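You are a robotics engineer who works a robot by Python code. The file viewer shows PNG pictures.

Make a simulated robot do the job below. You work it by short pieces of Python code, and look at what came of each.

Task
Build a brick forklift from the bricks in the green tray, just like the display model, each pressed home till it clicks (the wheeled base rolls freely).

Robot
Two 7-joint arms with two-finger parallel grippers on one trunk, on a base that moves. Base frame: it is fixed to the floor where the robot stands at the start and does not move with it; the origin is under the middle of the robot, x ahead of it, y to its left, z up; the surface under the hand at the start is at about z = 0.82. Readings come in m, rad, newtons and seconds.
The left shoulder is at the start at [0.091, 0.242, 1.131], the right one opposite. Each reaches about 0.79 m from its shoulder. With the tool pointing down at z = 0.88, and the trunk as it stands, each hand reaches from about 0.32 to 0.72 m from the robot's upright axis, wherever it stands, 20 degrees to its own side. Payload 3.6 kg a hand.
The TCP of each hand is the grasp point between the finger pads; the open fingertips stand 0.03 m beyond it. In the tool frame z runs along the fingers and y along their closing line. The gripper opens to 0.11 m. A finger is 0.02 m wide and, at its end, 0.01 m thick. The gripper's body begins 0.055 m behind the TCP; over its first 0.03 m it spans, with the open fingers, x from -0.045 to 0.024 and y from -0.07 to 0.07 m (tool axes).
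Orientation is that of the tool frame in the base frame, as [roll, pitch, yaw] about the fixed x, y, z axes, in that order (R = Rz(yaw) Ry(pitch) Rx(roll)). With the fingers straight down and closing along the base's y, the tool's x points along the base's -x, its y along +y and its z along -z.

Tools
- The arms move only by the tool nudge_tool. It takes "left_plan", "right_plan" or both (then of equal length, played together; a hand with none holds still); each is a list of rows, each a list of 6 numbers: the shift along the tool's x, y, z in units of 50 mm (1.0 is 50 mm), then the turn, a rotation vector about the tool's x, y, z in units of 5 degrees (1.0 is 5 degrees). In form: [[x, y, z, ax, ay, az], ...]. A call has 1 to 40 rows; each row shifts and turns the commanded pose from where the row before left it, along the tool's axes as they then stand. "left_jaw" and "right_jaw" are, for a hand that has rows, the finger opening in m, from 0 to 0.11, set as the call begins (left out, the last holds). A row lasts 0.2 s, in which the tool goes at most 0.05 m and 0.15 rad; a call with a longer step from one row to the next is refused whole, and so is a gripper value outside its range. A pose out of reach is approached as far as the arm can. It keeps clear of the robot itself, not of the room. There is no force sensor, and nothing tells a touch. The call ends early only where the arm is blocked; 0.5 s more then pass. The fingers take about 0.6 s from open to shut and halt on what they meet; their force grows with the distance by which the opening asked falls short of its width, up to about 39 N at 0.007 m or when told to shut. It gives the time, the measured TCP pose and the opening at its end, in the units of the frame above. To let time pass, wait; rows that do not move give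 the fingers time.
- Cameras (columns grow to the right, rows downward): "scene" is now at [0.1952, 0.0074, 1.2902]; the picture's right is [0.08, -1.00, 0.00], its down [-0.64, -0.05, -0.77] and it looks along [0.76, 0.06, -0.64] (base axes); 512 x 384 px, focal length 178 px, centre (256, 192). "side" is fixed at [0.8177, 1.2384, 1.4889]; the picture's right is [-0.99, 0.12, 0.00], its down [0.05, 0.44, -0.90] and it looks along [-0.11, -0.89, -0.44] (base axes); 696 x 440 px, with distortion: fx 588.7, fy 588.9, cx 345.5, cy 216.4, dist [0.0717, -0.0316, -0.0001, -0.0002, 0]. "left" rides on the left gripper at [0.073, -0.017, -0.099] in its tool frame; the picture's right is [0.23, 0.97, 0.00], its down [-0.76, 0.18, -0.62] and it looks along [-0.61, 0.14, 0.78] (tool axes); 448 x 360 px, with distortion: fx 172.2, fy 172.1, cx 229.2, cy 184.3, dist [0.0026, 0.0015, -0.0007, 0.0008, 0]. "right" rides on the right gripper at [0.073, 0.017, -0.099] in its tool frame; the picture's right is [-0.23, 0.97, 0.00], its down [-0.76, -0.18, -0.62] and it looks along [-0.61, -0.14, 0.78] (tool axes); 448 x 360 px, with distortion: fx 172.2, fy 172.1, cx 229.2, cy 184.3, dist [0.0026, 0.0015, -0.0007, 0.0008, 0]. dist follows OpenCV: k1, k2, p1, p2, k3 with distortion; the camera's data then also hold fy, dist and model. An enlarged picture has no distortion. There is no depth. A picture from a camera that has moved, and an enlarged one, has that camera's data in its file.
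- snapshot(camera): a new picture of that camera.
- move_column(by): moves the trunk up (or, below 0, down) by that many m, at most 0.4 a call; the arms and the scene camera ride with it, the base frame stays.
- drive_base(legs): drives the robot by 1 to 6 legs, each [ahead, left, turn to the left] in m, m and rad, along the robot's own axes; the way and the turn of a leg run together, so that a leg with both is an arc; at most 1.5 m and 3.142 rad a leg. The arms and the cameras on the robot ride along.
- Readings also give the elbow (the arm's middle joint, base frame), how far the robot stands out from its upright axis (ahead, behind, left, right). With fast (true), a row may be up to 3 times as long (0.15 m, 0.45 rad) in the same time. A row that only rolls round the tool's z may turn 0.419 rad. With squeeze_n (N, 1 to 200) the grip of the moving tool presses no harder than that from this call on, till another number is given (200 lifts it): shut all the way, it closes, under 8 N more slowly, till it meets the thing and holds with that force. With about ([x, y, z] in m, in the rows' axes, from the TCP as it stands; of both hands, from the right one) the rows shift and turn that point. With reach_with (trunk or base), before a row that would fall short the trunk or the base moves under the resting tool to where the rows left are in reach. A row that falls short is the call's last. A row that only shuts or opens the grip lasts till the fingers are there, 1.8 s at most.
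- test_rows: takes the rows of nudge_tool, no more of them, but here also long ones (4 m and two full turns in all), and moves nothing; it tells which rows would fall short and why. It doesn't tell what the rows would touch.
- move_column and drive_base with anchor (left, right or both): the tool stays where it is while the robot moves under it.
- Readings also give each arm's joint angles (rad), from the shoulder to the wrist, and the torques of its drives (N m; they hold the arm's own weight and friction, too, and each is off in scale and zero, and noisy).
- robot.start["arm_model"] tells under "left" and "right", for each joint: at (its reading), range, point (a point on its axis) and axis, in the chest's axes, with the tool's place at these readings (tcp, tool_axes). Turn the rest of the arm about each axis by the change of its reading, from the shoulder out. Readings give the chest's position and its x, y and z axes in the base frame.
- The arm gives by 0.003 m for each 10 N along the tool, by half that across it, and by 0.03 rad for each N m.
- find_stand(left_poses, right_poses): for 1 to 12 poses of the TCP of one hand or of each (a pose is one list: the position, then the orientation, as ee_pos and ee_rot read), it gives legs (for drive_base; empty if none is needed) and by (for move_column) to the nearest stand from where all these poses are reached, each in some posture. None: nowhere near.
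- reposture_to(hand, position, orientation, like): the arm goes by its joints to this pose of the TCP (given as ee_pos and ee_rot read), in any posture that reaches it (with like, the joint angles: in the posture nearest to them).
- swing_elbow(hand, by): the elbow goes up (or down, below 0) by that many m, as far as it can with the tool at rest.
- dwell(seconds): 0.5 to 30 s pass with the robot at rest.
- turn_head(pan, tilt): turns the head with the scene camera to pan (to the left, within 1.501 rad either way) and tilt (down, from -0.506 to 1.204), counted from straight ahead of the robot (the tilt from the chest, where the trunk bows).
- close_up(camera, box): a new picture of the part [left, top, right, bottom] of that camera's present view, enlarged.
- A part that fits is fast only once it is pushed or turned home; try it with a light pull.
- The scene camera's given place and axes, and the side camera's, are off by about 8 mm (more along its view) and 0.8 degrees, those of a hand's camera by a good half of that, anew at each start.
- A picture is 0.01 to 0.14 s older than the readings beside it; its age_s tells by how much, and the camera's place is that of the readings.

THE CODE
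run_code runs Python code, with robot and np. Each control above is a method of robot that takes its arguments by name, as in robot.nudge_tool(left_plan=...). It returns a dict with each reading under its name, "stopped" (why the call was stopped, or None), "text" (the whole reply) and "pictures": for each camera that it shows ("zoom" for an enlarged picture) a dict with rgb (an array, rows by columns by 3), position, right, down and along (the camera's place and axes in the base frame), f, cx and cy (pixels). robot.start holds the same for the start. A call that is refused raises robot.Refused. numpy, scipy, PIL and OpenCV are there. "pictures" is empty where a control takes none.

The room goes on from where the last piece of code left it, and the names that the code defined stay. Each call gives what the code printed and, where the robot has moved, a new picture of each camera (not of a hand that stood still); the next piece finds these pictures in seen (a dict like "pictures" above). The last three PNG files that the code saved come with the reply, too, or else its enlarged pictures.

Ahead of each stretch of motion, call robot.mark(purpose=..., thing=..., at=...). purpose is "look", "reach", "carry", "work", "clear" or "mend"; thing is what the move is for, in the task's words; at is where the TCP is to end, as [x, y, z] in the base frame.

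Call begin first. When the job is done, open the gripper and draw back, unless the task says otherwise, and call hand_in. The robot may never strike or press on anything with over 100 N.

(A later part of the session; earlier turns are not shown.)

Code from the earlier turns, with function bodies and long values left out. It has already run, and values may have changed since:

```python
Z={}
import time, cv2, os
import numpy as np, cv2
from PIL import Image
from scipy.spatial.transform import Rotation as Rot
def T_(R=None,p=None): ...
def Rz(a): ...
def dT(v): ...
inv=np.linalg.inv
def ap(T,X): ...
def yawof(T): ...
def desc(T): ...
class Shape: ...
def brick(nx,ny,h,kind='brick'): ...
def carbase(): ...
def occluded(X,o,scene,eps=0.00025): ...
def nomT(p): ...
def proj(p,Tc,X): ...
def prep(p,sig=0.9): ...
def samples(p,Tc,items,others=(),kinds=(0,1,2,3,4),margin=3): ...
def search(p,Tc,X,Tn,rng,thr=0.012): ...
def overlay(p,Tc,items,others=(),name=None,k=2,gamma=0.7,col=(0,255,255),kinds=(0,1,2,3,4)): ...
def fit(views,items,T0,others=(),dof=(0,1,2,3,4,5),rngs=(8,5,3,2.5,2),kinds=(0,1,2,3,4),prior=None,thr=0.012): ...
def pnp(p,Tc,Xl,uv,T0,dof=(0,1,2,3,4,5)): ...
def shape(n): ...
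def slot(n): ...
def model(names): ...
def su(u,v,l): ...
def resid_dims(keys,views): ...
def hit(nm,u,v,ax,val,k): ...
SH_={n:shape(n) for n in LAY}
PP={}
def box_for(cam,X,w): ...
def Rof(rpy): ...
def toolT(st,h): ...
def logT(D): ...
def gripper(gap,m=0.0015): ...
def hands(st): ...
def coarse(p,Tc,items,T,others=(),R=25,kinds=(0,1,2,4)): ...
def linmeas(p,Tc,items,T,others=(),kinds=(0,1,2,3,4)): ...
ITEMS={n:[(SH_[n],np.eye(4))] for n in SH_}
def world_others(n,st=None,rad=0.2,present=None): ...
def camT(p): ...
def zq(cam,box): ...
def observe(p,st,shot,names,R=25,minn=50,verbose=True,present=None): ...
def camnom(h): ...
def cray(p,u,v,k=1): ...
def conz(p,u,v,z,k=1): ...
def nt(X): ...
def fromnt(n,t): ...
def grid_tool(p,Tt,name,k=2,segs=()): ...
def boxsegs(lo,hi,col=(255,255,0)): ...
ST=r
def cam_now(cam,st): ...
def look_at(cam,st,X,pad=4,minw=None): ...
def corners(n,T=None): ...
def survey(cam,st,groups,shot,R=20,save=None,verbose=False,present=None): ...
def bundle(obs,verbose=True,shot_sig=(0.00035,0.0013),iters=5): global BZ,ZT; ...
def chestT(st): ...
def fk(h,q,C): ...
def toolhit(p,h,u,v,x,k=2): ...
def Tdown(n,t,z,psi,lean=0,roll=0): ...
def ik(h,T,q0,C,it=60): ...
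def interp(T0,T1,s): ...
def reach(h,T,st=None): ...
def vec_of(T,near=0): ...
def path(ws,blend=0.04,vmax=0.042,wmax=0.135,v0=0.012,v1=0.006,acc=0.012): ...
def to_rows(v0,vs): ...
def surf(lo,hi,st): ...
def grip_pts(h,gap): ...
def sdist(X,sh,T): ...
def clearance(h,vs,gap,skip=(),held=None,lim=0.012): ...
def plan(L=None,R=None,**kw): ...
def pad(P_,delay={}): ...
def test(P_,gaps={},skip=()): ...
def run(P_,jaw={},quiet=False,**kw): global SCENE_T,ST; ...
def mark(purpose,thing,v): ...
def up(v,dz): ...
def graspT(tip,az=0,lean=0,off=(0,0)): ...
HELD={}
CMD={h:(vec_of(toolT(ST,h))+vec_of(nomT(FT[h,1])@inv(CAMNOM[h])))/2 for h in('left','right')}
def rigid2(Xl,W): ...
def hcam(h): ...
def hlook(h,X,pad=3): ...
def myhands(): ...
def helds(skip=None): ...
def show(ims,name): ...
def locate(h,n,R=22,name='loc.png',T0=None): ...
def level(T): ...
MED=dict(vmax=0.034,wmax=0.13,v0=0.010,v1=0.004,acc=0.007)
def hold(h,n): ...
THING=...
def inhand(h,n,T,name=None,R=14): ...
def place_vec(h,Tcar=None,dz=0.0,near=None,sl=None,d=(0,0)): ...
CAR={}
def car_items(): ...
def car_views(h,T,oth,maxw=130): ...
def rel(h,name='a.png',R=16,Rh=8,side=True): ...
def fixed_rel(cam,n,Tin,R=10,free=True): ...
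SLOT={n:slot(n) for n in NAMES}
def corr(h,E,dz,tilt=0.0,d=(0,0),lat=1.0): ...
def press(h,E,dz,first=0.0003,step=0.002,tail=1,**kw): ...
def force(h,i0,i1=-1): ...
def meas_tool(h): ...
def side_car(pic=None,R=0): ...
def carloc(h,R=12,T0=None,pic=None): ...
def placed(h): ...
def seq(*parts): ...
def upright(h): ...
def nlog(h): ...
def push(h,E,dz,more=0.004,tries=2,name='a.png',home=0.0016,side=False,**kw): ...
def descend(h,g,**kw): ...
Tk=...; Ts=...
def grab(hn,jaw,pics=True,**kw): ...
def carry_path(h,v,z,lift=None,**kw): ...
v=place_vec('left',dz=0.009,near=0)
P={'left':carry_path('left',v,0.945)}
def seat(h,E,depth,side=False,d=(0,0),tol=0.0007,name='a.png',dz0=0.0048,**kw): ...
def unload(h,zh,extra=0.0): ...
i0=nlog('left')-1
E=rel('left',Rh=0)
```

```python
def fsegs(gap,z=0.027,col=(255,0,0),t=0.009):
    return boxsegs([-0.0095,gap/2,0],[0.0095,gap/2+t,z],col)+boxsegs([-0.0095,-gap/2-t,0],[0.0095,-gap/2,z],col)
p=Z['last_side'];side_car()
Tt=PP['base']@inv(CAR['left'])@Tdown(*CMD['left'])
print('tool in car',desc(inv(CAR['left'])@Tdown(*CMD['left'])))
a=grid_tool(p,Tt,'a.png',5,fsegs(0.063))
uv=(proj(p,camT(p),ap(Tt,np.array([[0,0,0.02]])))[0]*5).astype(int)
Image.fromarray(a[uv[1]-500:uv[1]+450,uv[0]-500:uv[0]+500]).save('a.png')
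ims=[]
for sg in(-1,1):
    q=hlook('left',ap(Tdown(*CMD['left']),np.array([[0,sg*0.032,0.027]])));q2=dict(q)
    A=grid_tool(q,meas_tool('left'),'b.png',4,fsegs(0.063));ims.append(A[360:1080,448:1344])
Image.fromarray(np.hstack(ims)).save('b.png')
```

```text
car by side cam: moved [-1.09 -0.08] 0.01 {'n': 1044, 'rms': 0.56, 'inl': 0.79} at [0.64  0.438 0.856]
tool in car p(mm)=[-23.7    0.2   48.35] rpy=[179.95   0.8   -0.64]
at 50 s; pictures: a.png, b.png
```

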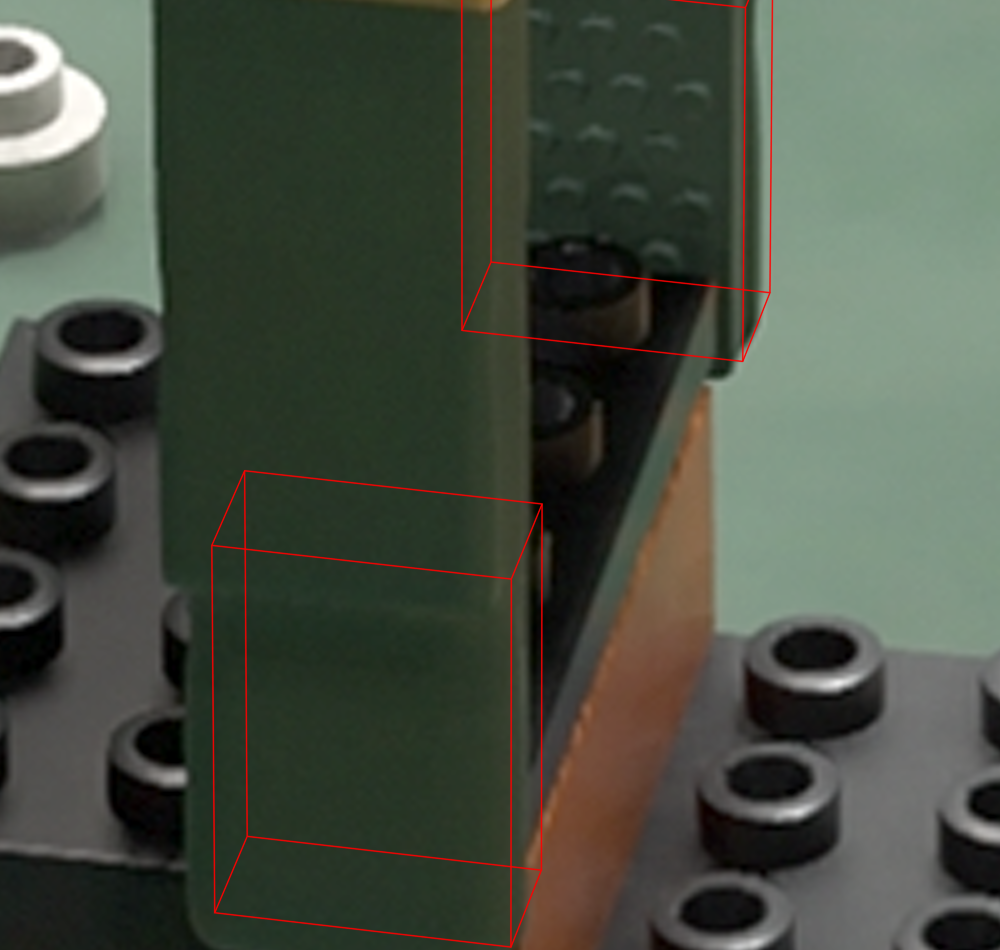

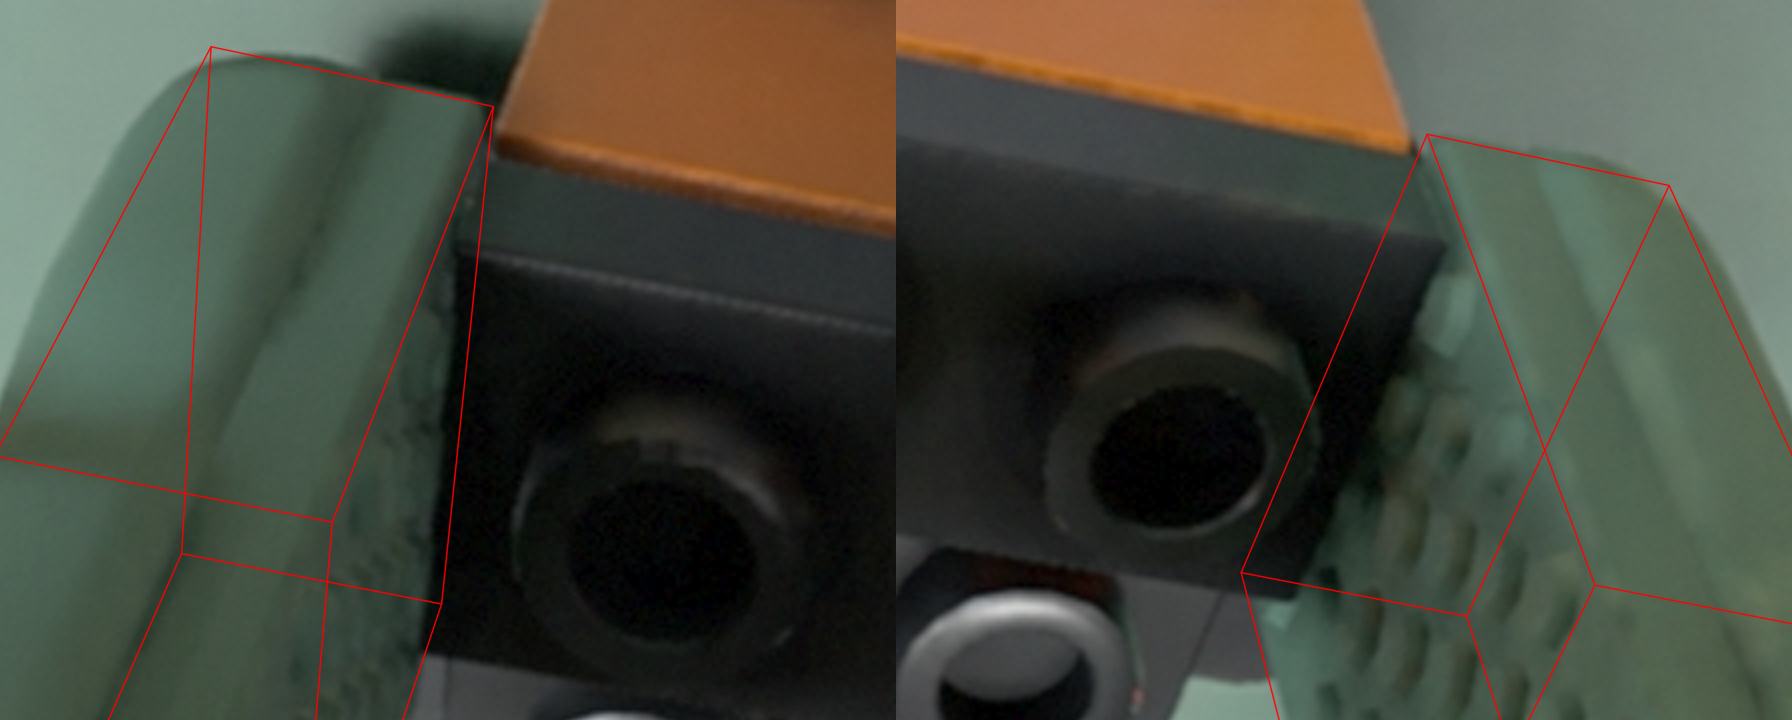

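```python
FZ=0.029
mark('mend',THING['blkpl'],up(CMD['left'],0.012))
v0=CMD['left'].copy()
run({'left':[up(v0,0.004),up(v0,0.0083)]},quiet=True)
n_,Th=HELD['left']
run({'left':[up(v0,0.0083),up(v0,0.010),up(v0,0.0125),up(v0,0.0125)]},{'left':0.069},quiet=True);time.sleep(0.3)
T,_=carloc('left');print('tool in car',desc(inv(T)@Tdown(*CMD['left'])))
HELD['left']=(n_,inv(Tdown(*CMD['left']))@T@T_(None,[0,0,0.001])@SLOT[n_])
E=rel('left',Rh=6)
```

```text
car in left (-4, 0) {'n': 1077, 'rms': 0.88, 'inl': 0.65} vs map: d [-0.22  0.63 -1.68] rot [-0.02 -0.5   0.02]
tool in car p(mm)=[-22.51   0.36  52.08] rpy=[-179.98    0.5    -0.65]
 held blkpl (1, 1) {'n': 207, 'rms': 0.84, 'inl': 0.61} moved in the grip [-0.15 -0.    0.06] [ 1.3   0.47 -0.35]
 car in left (-4, 0) {'n': 1076, 'rms': 0.88, 'inl': 0.65} vs map: d [-0.22  0.63 -1.68] rot [-0.02 -0.5   0.02]
 => hand cam: part - slot (mm) [-0.15 -0.    1.07] rot (deg) [ 1.3   0.47 -0.35]
 => side cam: part - slot (mm) [-0.16 -0.    1.29] rot [ 1.3   0.49 -0.35] 0.78 54 | car vs map [ 0.15  0.17 -0.09] [0.06 0.13 0.  ] 0.82
at 52 s; pictures: scene, left, side, a.png
```

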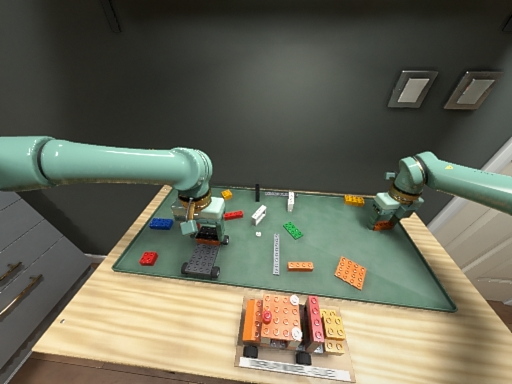

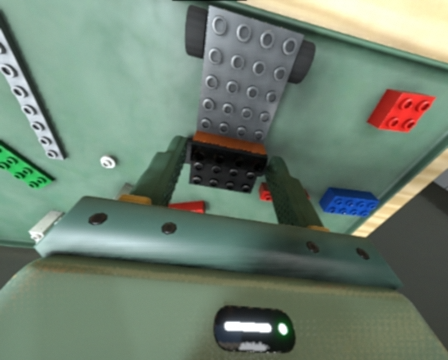

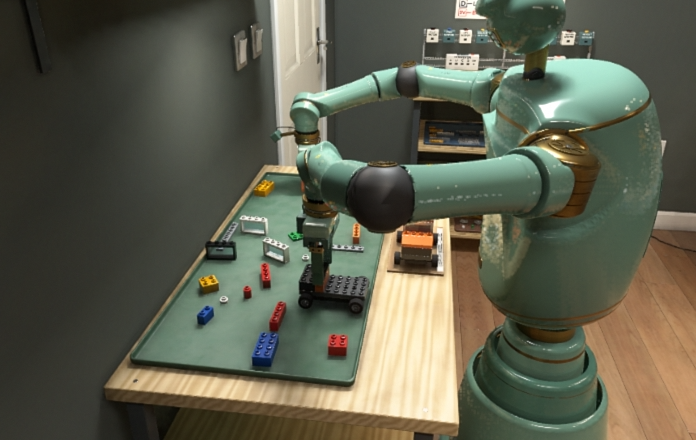

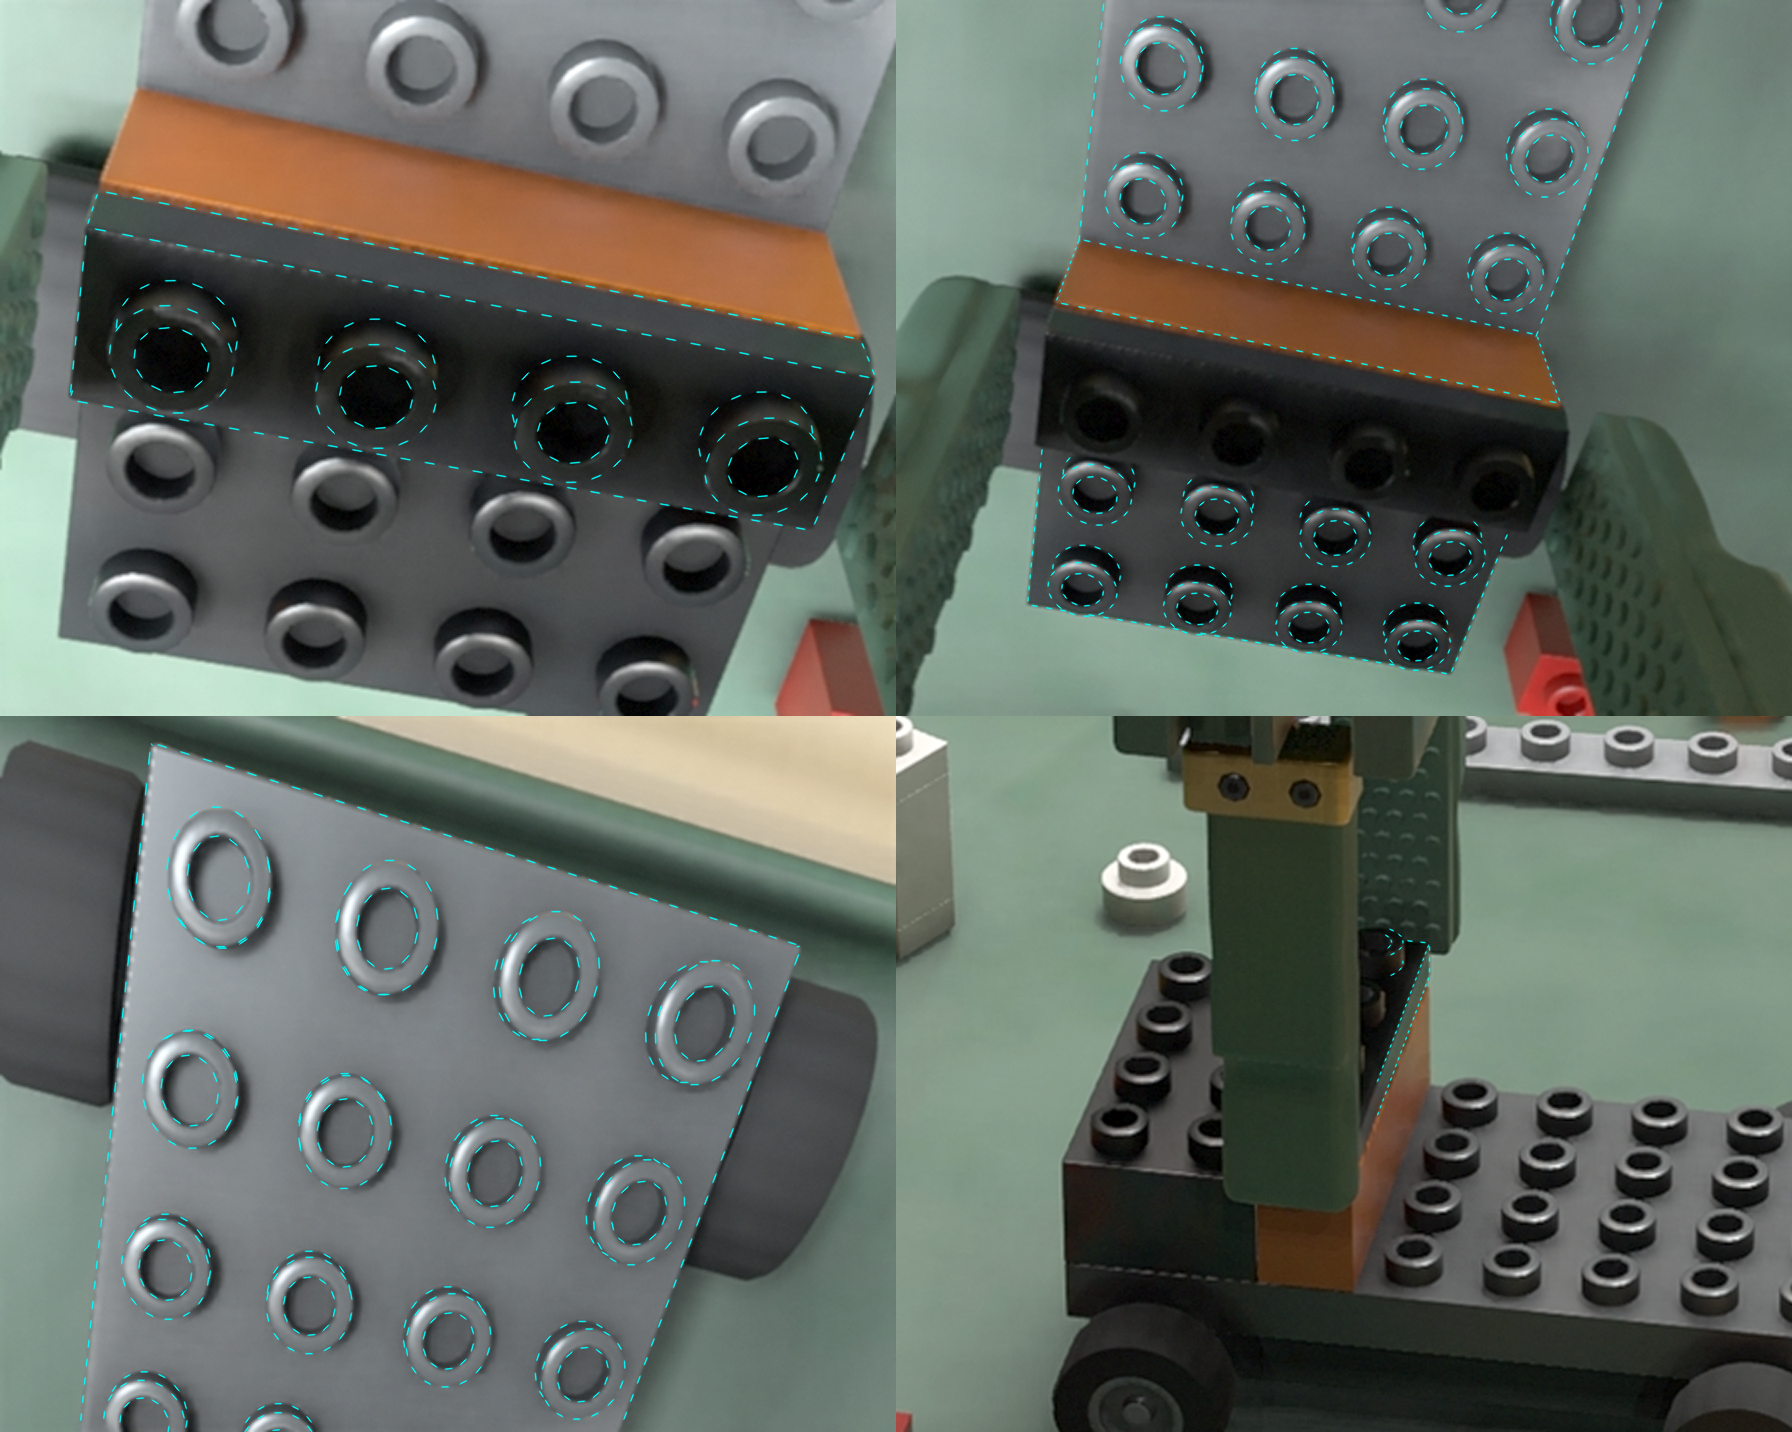

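```python
run(hold('left',1),{'left':0.05},quiet=True);i0=nlog('left');v0=CMD['left'].copy()
run({'left':[up(v0,-0.0025),up(v0,-0.005),up(v0,-0.008),up(v0,-0.008)]});time.sleep(0.2);print(force('left',i0));E=rel('left',Rh=8)
print('tool in car',desc(inv(CAR['left'])@Tdown(*CMD['left'])))
```

```text
left t=53.6 at [663.5 436.3 907.8] [-2.45  0.4  -0.32] meas-cmd [0.38 0.25 9.36] [ 0.04  0.4  -0.32] gap 0.0632 q [1.918, 0.66, -1.866, 1.911, 2.086, -1.604, 1.644] tq [8.26, -0.97, 2.44, -0.25, -0.05, 0.08, 0.08]
[-1.7  1.9 15.6]
 held blkpl (-1, -1) {'n': 104, 'rms': 0.83, 'inl': 0.56} moved in the grip [0.26 0.21 0.22] [-0.01  0.01 -0.11]
 car in left (-7, 2) {'n': 1105, 'rms': 0.85, 'inl': 0.65} vs map: d [ 0.05  0.96 -8.96] rot [ 0.26 -0.65 -0.09]
 => hand cam: part - slot (mm) [-0.11 -0.08  0.64] rot (deg) [ 1.01  0.64 -0.35]
 => side cam: part - slot (mm) [-0.2  -0.08  0.78] rot [ 1.01  0.67 -0.34] 0.93 43 | car vs map [-1.11  1.19 -0.67] [ 0.1   0.14 -0.12] 0.83
tool in car p(mm)=[-22.65   0.24  51.43] rpy=[179.74   0.65  -0.55]
at 54 s; pictures: scene, left, side, a.png
```

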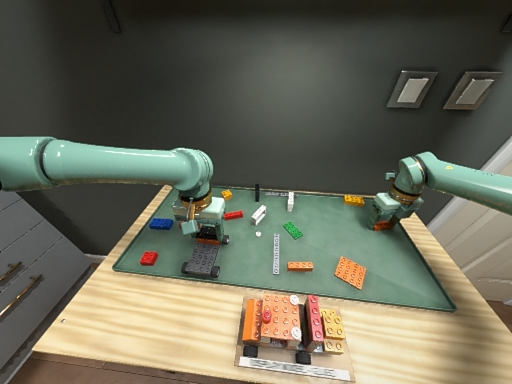

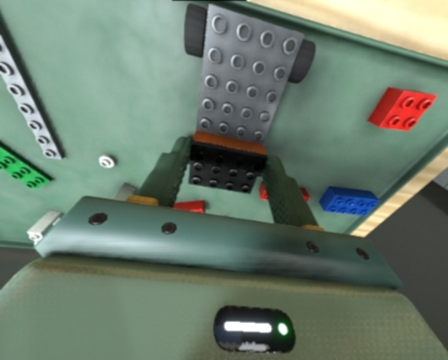

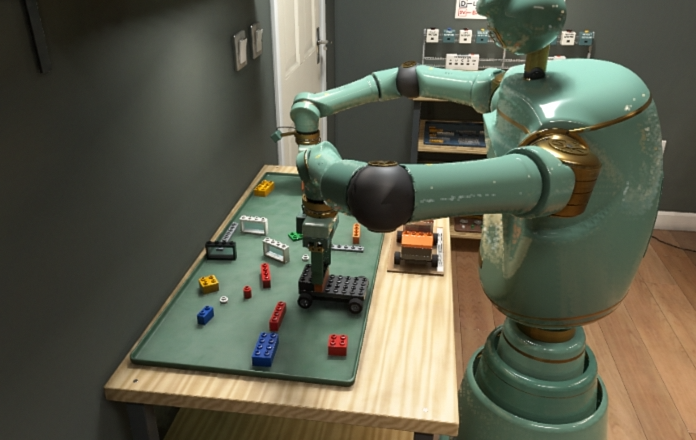

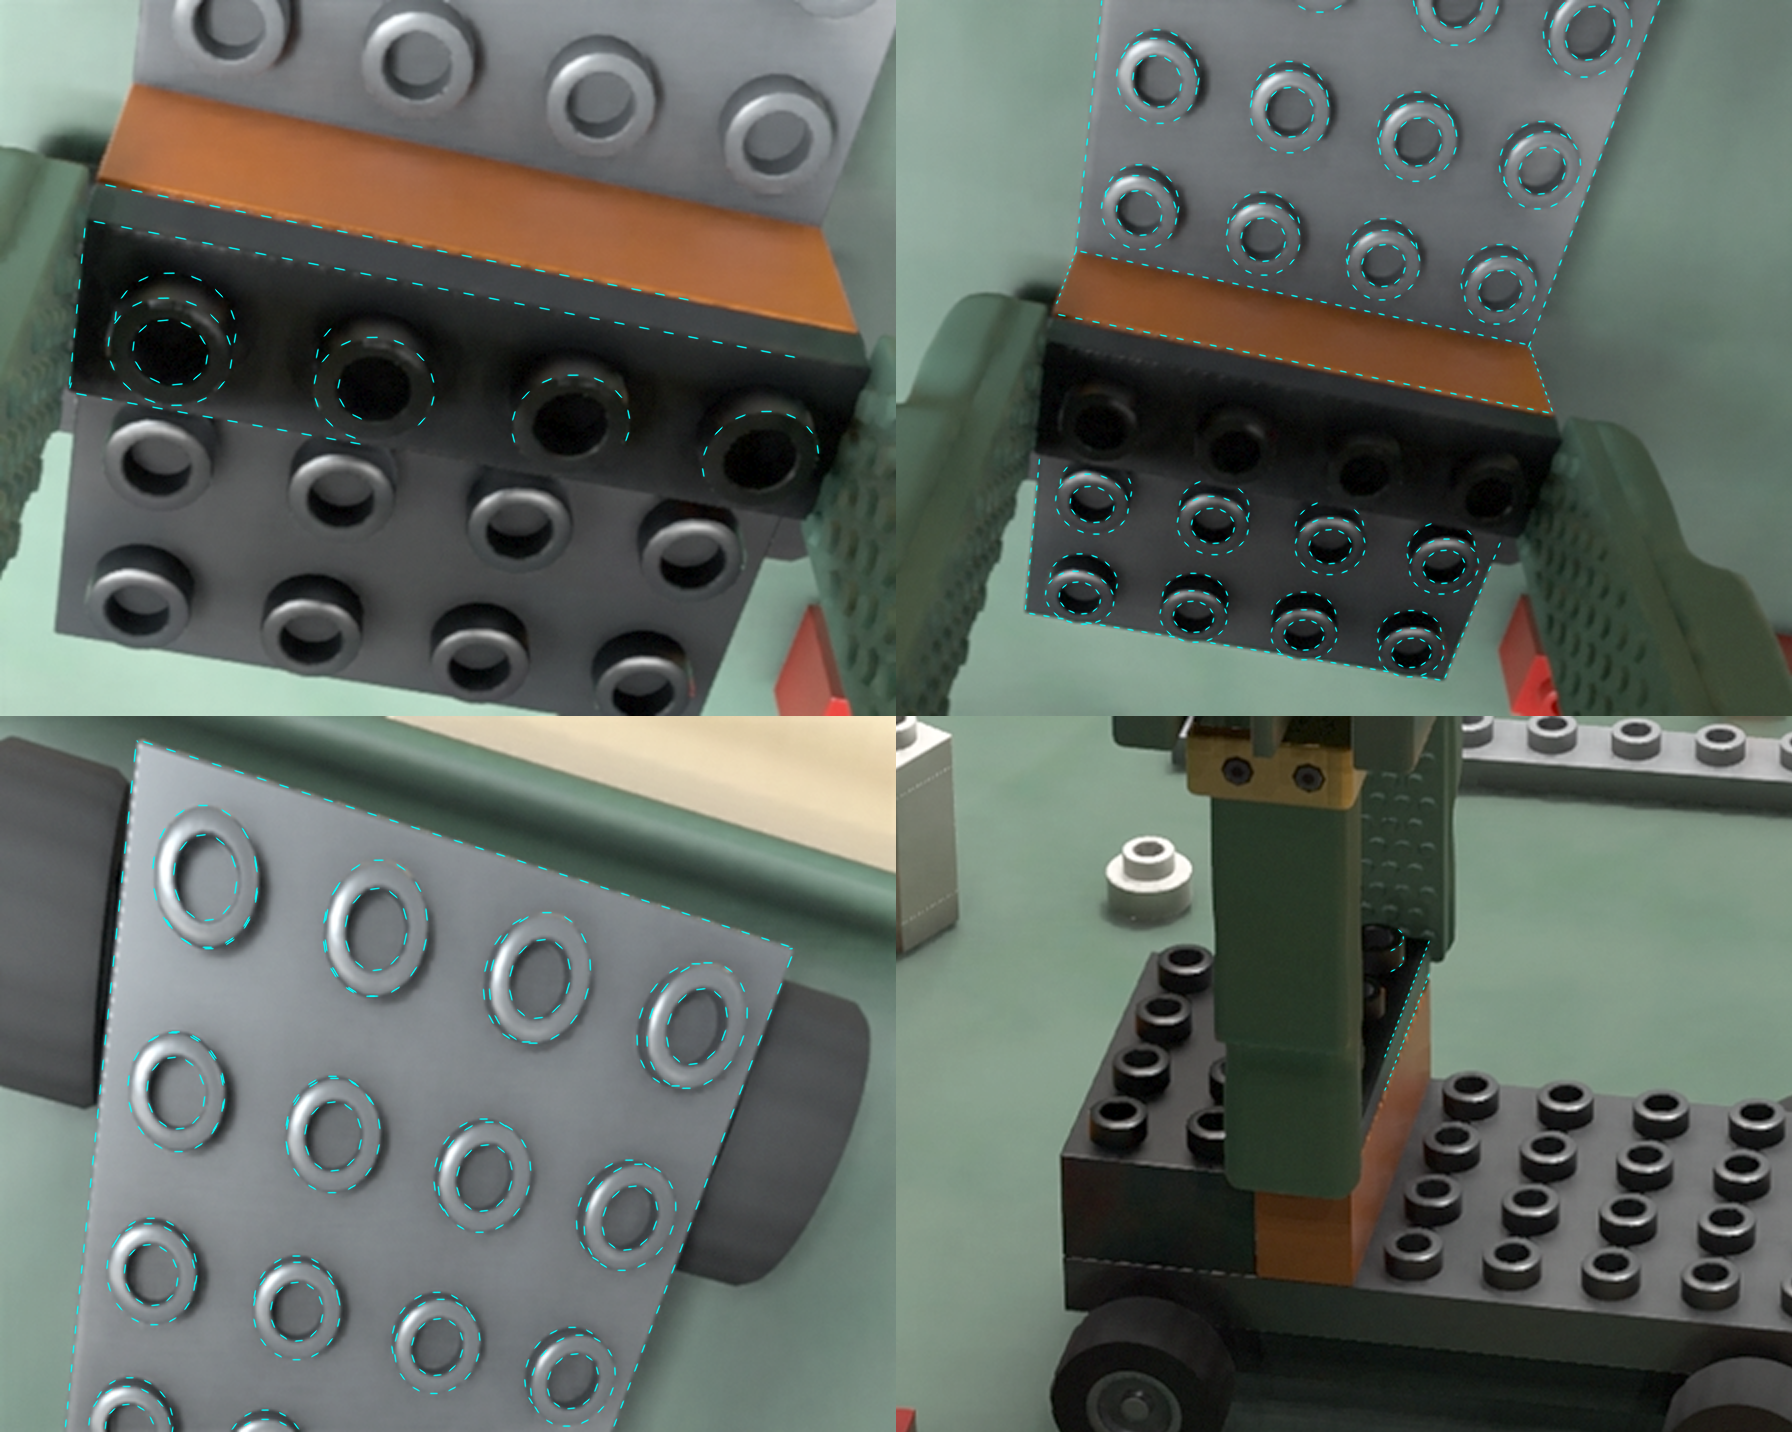

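```python
def rel(h,name='a.png',R=16,Rh=8,side=True,refit=True):
    n,Th=HELD[h];Tt=Tdown(*CMD[h]);Tc=hcam(h);T0=Tt@Th;rd=SH_[n].kind=='round'
    T,ims=carloc(h,R)
    p=hlook(h,corners(n,T0),7);Z['held']=p;oth=myhands()+[(s,T@T_(None,[0,0,-0.0015])@t) for s,t in car_items()]
    T1,sh,sc=coarse(p,Tc,ITEMS[n],T0,myhands(),Rh) if Rh else (T0,0,0)
    T1,info=fit([(p,Tc)],ITEMS[n],T1,oth,rngs=(6,4,3,2.5),prior=[0.0004 if rd else 0.0006]*3+[0.002,0.002,0.0001 if rd else 0.02])
    if not refit: T1=T0
    D=inv(T0)@T1;HELD[h]=(n,inv(Tt)@T1);print(' held',n,sh,info,'moved in the grip',np.round(D[:3,3]*1000,2),np.round(np.degrees(logT(D)[3:]),2),'tip above its foot %.1f'%((inv(T1)@Tt@[0,0,FZ,1])[2]*1000))
    E=inv(T@SLOT[n])@T1;print(' => hand cam: part - slot (mm)',np.round(E[:3,3]*1000,2),'rot (deg)',np.round(np.degrees(logT(E)[3:]),2))
    ims=[overlay(p,Tc,[(SH_[n],T1)],oth,k=2)]+ims[:1]
    if side: ims.append(fixed_rel('side',n,inv(T)@T1))
    if name: show(ims,name)
    return E
def big(p,k=2,g=0.6): return cv2.resize(((p['rgb']/255.)**g*255).astype(np.uint8),None,fx=k,fy=k,interpolation=cv2.INTER_CUBIC)
E=rel('left',Rh=0,name=None,side=False)
p=Z['held'];a=overlay(p,hcam('left'),[(SH_['blkpl'],CAR['left']@SLOT['blkpl'])],myhands(),k=4,gamma=0.45,kinds=(0,1,2,4));Image.fromarray(a[150:1150]).save('a.png')
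q=look_at('scene',ST,corners('blkpl',PP['base']@SLOT['blkpl']));Image.fromarray(big(q,3)).save('b.png')
Image.fromarray(big(Z['last_side'],5)[700:1700,1000:2200]).save('c.png')
```

```text
car in left (-7, 2) {'n': 1109, 'rms': 0.84, 'inl': 0.65} vs map: d [ 0.05  0.96 -8.96] rot [ 0.27 -0.65 -0.09]
 held blkpl 0 {'n': 176, 'rms': 0.79, 'inl': 0.53} moved in the grip [ 0.03  0.06 -0.01] [-0.01  0.03  0.08] tip above its foot 2.6
 => hand cam: part - slot (mm) [-0.08 -0.02  0.63] rot (deg) [ 0.99  0.67 -0.27]
at 54 s; pictures: a.png, b.png, c.png
```

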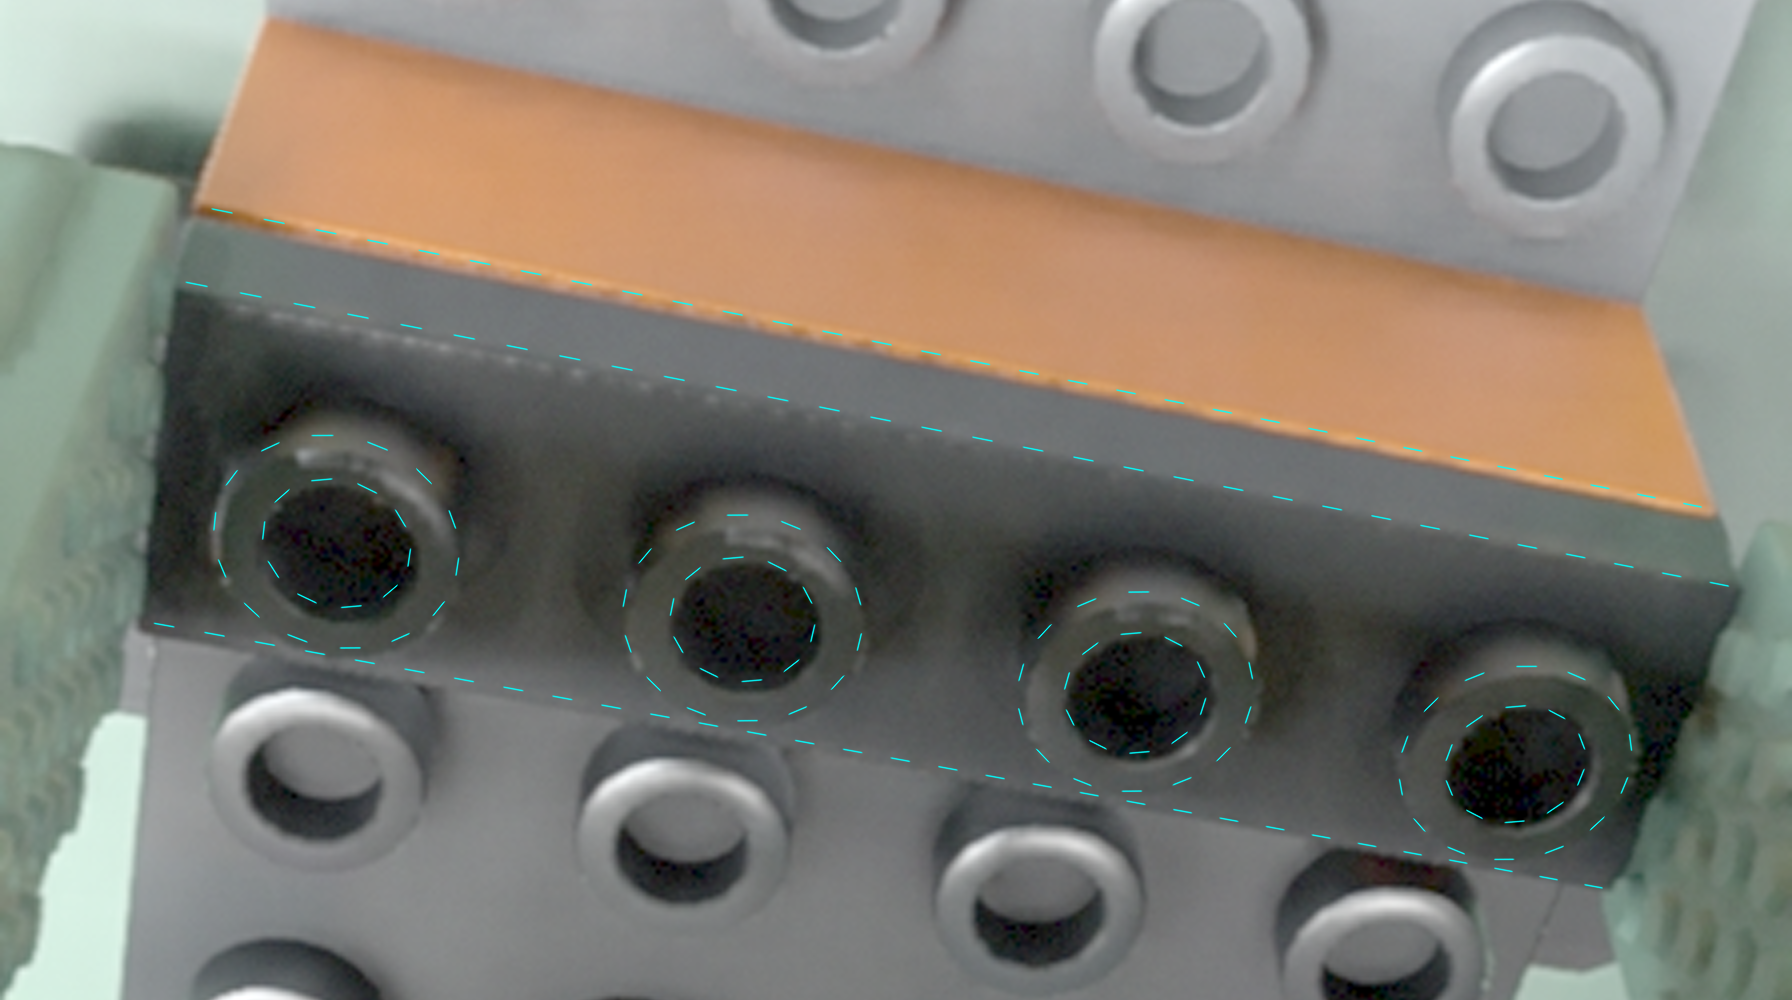

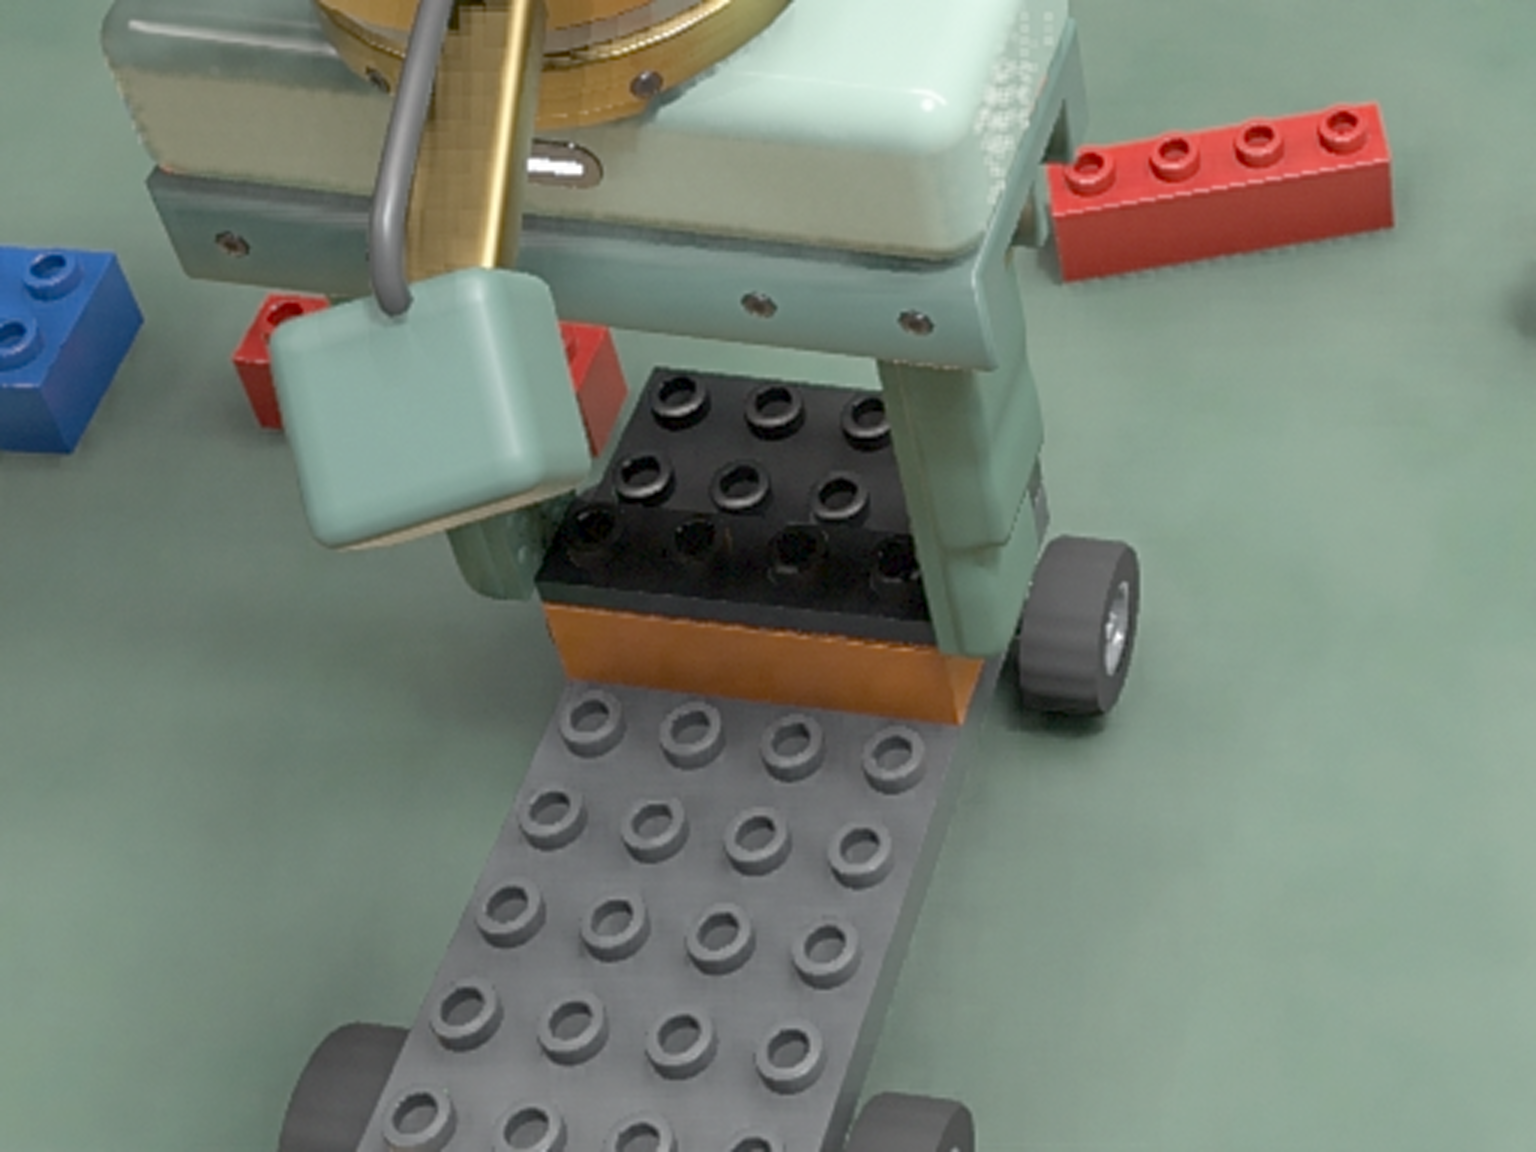

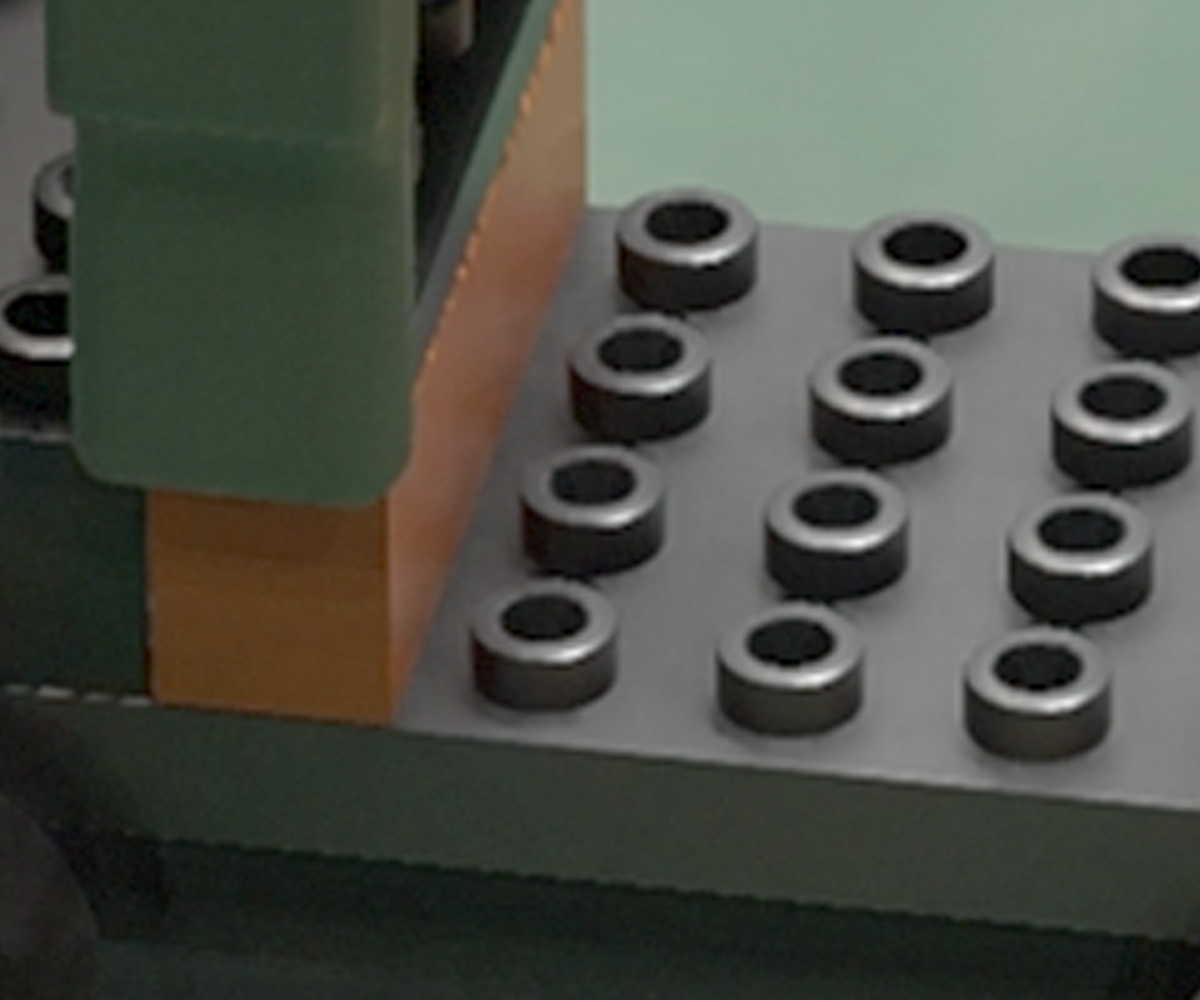

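```python
def tilt_vec(h,rx,ry,dz=0):
    n,Th=HELD[h];Tp=Tdown(*CMD[h])@Th;R=Rot.from_rotvec(Rz(yawof(CAR[h]))@np.radians([rx,ry,0])).as_matrix()
    return vec_of(T_(R@Tp[:3,:3],Tp[:3,3]+[0,0,dz])@inv(Th),CMD[h][3])
v=tilt_vec('left',-1.3,0,-0.002)
run({'left':[(CMD['left']+v)/2,v,v]});time.sleep(0.2);print(force('left',i0))
E=rel('left',Rh=0,name=None,side=False)
p=Z['held'];a=overlay(p,hcam('left'),[(SH_['blkpl'],CAR['left']@SLOT['blkpl'])],myhands(),k=4,gamma=0.45,kinds=(0,1,2));Image.fromarray(a[150:1150]).save('a.png')
print('tool in car',desc(inv(CAR['left'])@Tdown(*CMD['left'])))
```

```text
left t=54.5 at [664.2 434.6 907.7] [-2.45  0.29 -1.35] meas-cmd [ 1.04 -0.73 11.27] [ 0.04  0.3  -0.05] gap 0.0632 q [1.925, 0.642, -1.874, 1.906, 2.089, -1.616, 1.658] tq [5.77, -1.55, 2.36, 0.63, 0.12, 0.63, 0.07]
[-0.3  4.5 19.7]
 car in left (-9, -4) {'n': 1103, 'rms': 0.84, 'inl': 0.66} vs map: d [  0.04   0.86 -10.2 ] rot [ 0.08 -0.64 -0.09]
 held blkpl 0 {'n': 181, 'rms': 0.95, 'inl': 0.47} moved in the grip [-0.21 -0.07 -0.15] [-0.01  0.    0.12] tip above its foot 2.8
 => hand cam: part - slot (mm) [-0.28 -0.06 -0.29] rot (deg) [-0.13  0.66 -0.14]
tool in car p(mm)=[-22.66   0.9   50.65] rpy=[178.61   0.63  -0.54]
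at 55 s; pictures: scene, side, a.png
```

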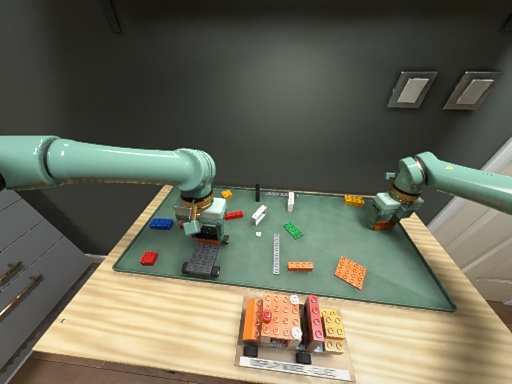

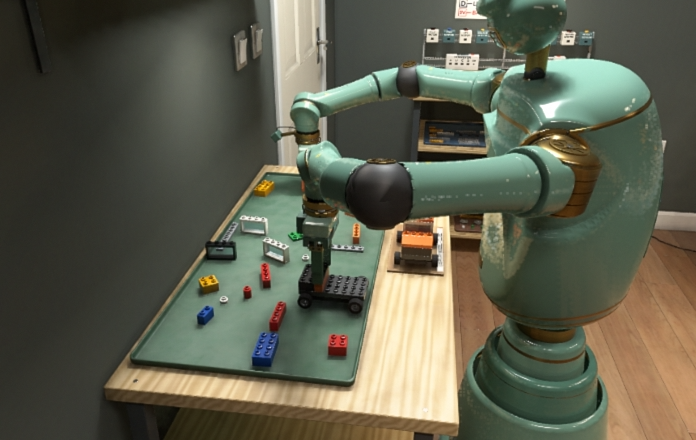

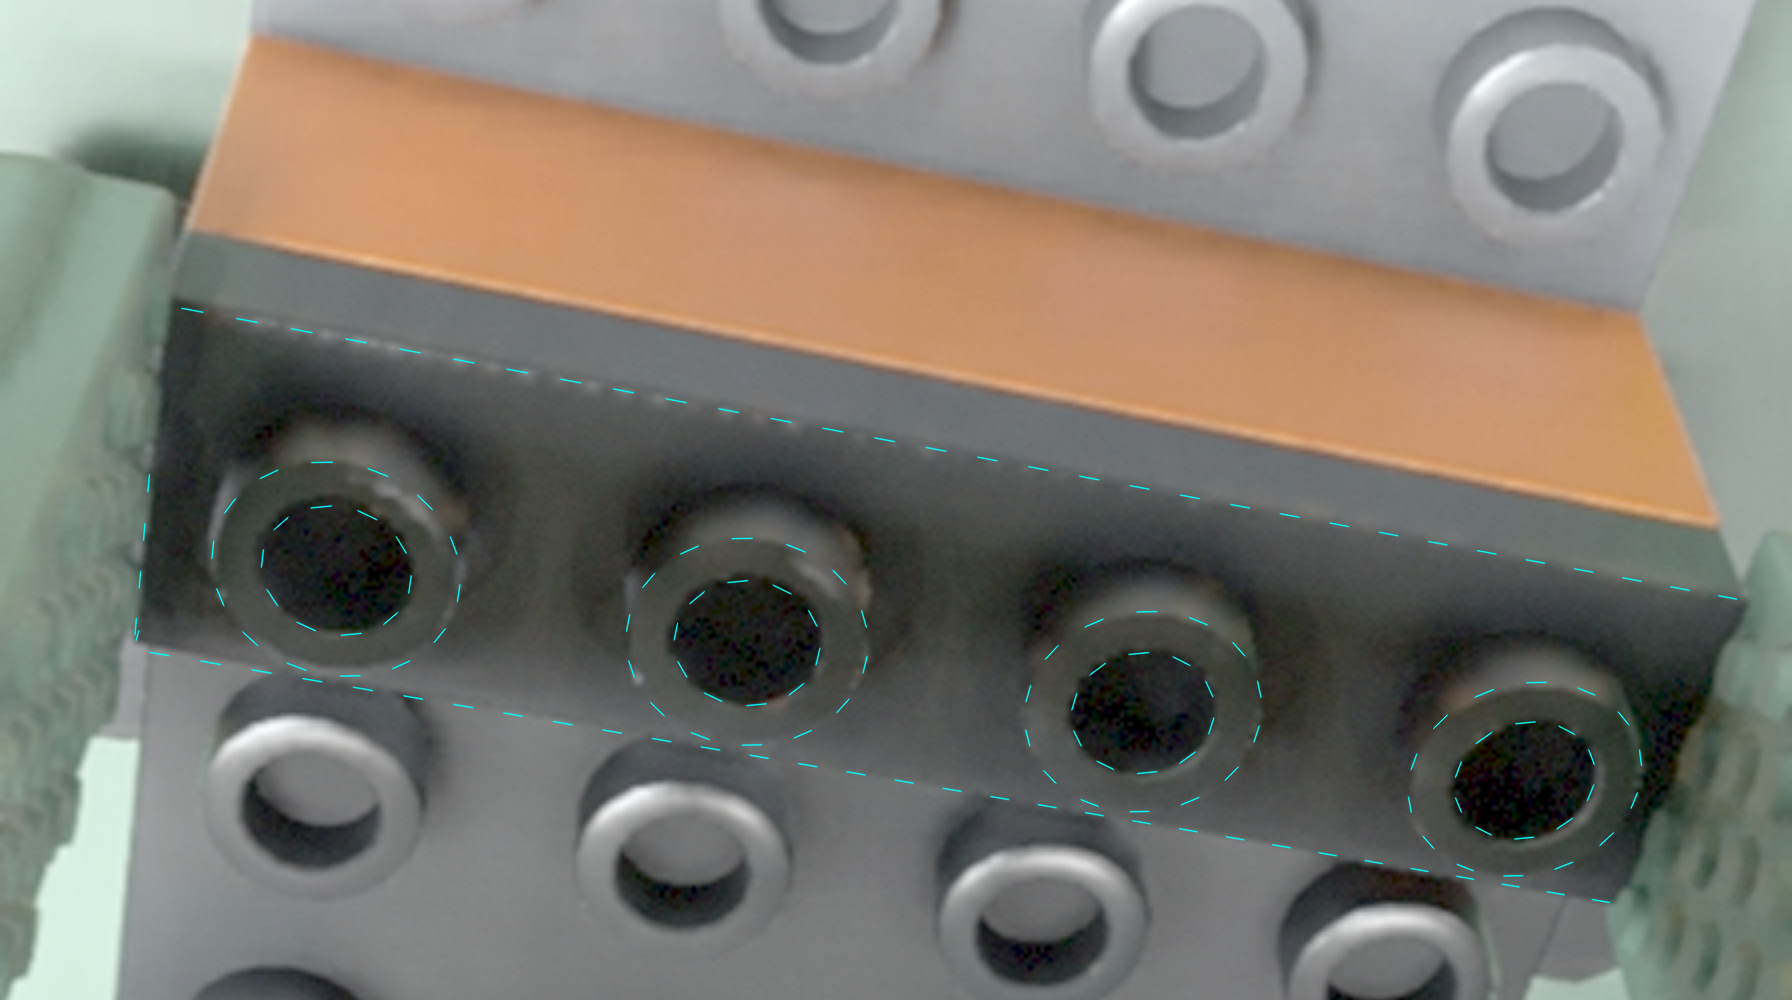

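```python
mark('clear',THING['blkpl'],[0.84,0.62,0.95,-13,0,0])
unload('left',CMD['left'][2]+0.0088);placed('left');side_car()
waitL=np.array([0.84,0.62,0.95,-13,0,0]);vL=CMD['left']
v=place_vec('right',dz=0.010,near=-180,d=(-0.0025,0));print(v)
u=up(vL,0.05);u[4:]=0
P={'left':[vL]*2+path([vL,u,waitL],**MED,blend=0.025),'right':carry_path('right',v,0.955,blend=0.03)}
P=pad(P,{'right':1})
if test(P,{'left':0.072}):
    mark('carry',THING['slope'],place_vec('right',near=-180));run(P,{'left':0.072});time.sleep(0.3);side_car();E=rel('right')
```

```text
car by side cam: moved [0.42 0.26] -0.21 {'n': 1111, 'rms': 0.52, 'inl': 0.82} at [0.64  0.438 0.856]
[   0.68980628    0.43552674    0.91551612 -182.06614191   -0.
   -0.        ]
rows 24 every row is in reach
 clear left {'base': (3.5, 'finger', 1.0)}
 clear right {'tray': (1.2, 'finger', 0.0), 'base': (4.8, 'held', 23.0)}
left t=61.0 at [839.9 621.1 950.3] [-12.65   0.11   0.26] meas-cmd [-0.1   1.11  0.3 ] [0.35 0.11 0.26] gap 0.0722 q [1.831, 0.572, -1.676, 0.841, 2.26, -1.88, 0.623] tq [18.3, -0.44, 5.08, -0.69, -0.08, -0.04, 0.09]
right t=61.0 at [691.1 434.4 914.8] [-1.819e+02 -0.000e+00  1.500e-01] meas-cmd [ 1.25 -1.13 -0.72] [ 0.17 -0.    0.15] gap 0.0628 q [1.768, -0.36, -1.679, 0.852, -2.059, 1.792, 0.703] tq [15.22, 0.68, 4.31, -0.37, -0.03, -0.06, -0.06]
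 car by side cam: moved [-0.35 -0.07] 0.02 {'n': 1185, 'rms': 0.55, 'inl': 0.79} at [0.64  0.438 0.856]
 car in right (3, 5) {'n': 707, 'rms': 0.49, 'inl': 0.88} vs map: d [ 3.19 -0.86  1.5 ] rot [ 0.22  0.09 -0.17]
 held slope (0, 0) {'n': 222, 'rms': 0.77, 'inl': 0.68} moved in the grip [-0.19  0.04  0.22] [-0.09 -0.    0.01] tip above its foot 0.9
 => hand cam: part - slot (mm) [-5.58  0.93  8.63] rot (deg) [-0.32 -0.1   0.16]
 => side cam: part - slot (mm) [-5.7   0.93  8.79] rot [-0.32 -0.18  0.19] 0.88 152 | car vs map [ 0.2  -0.84  0.58] [ 0.02 -0.03 -0.01] 0.8
at 61 s; pictures: scene, right, left, side, a.png
```

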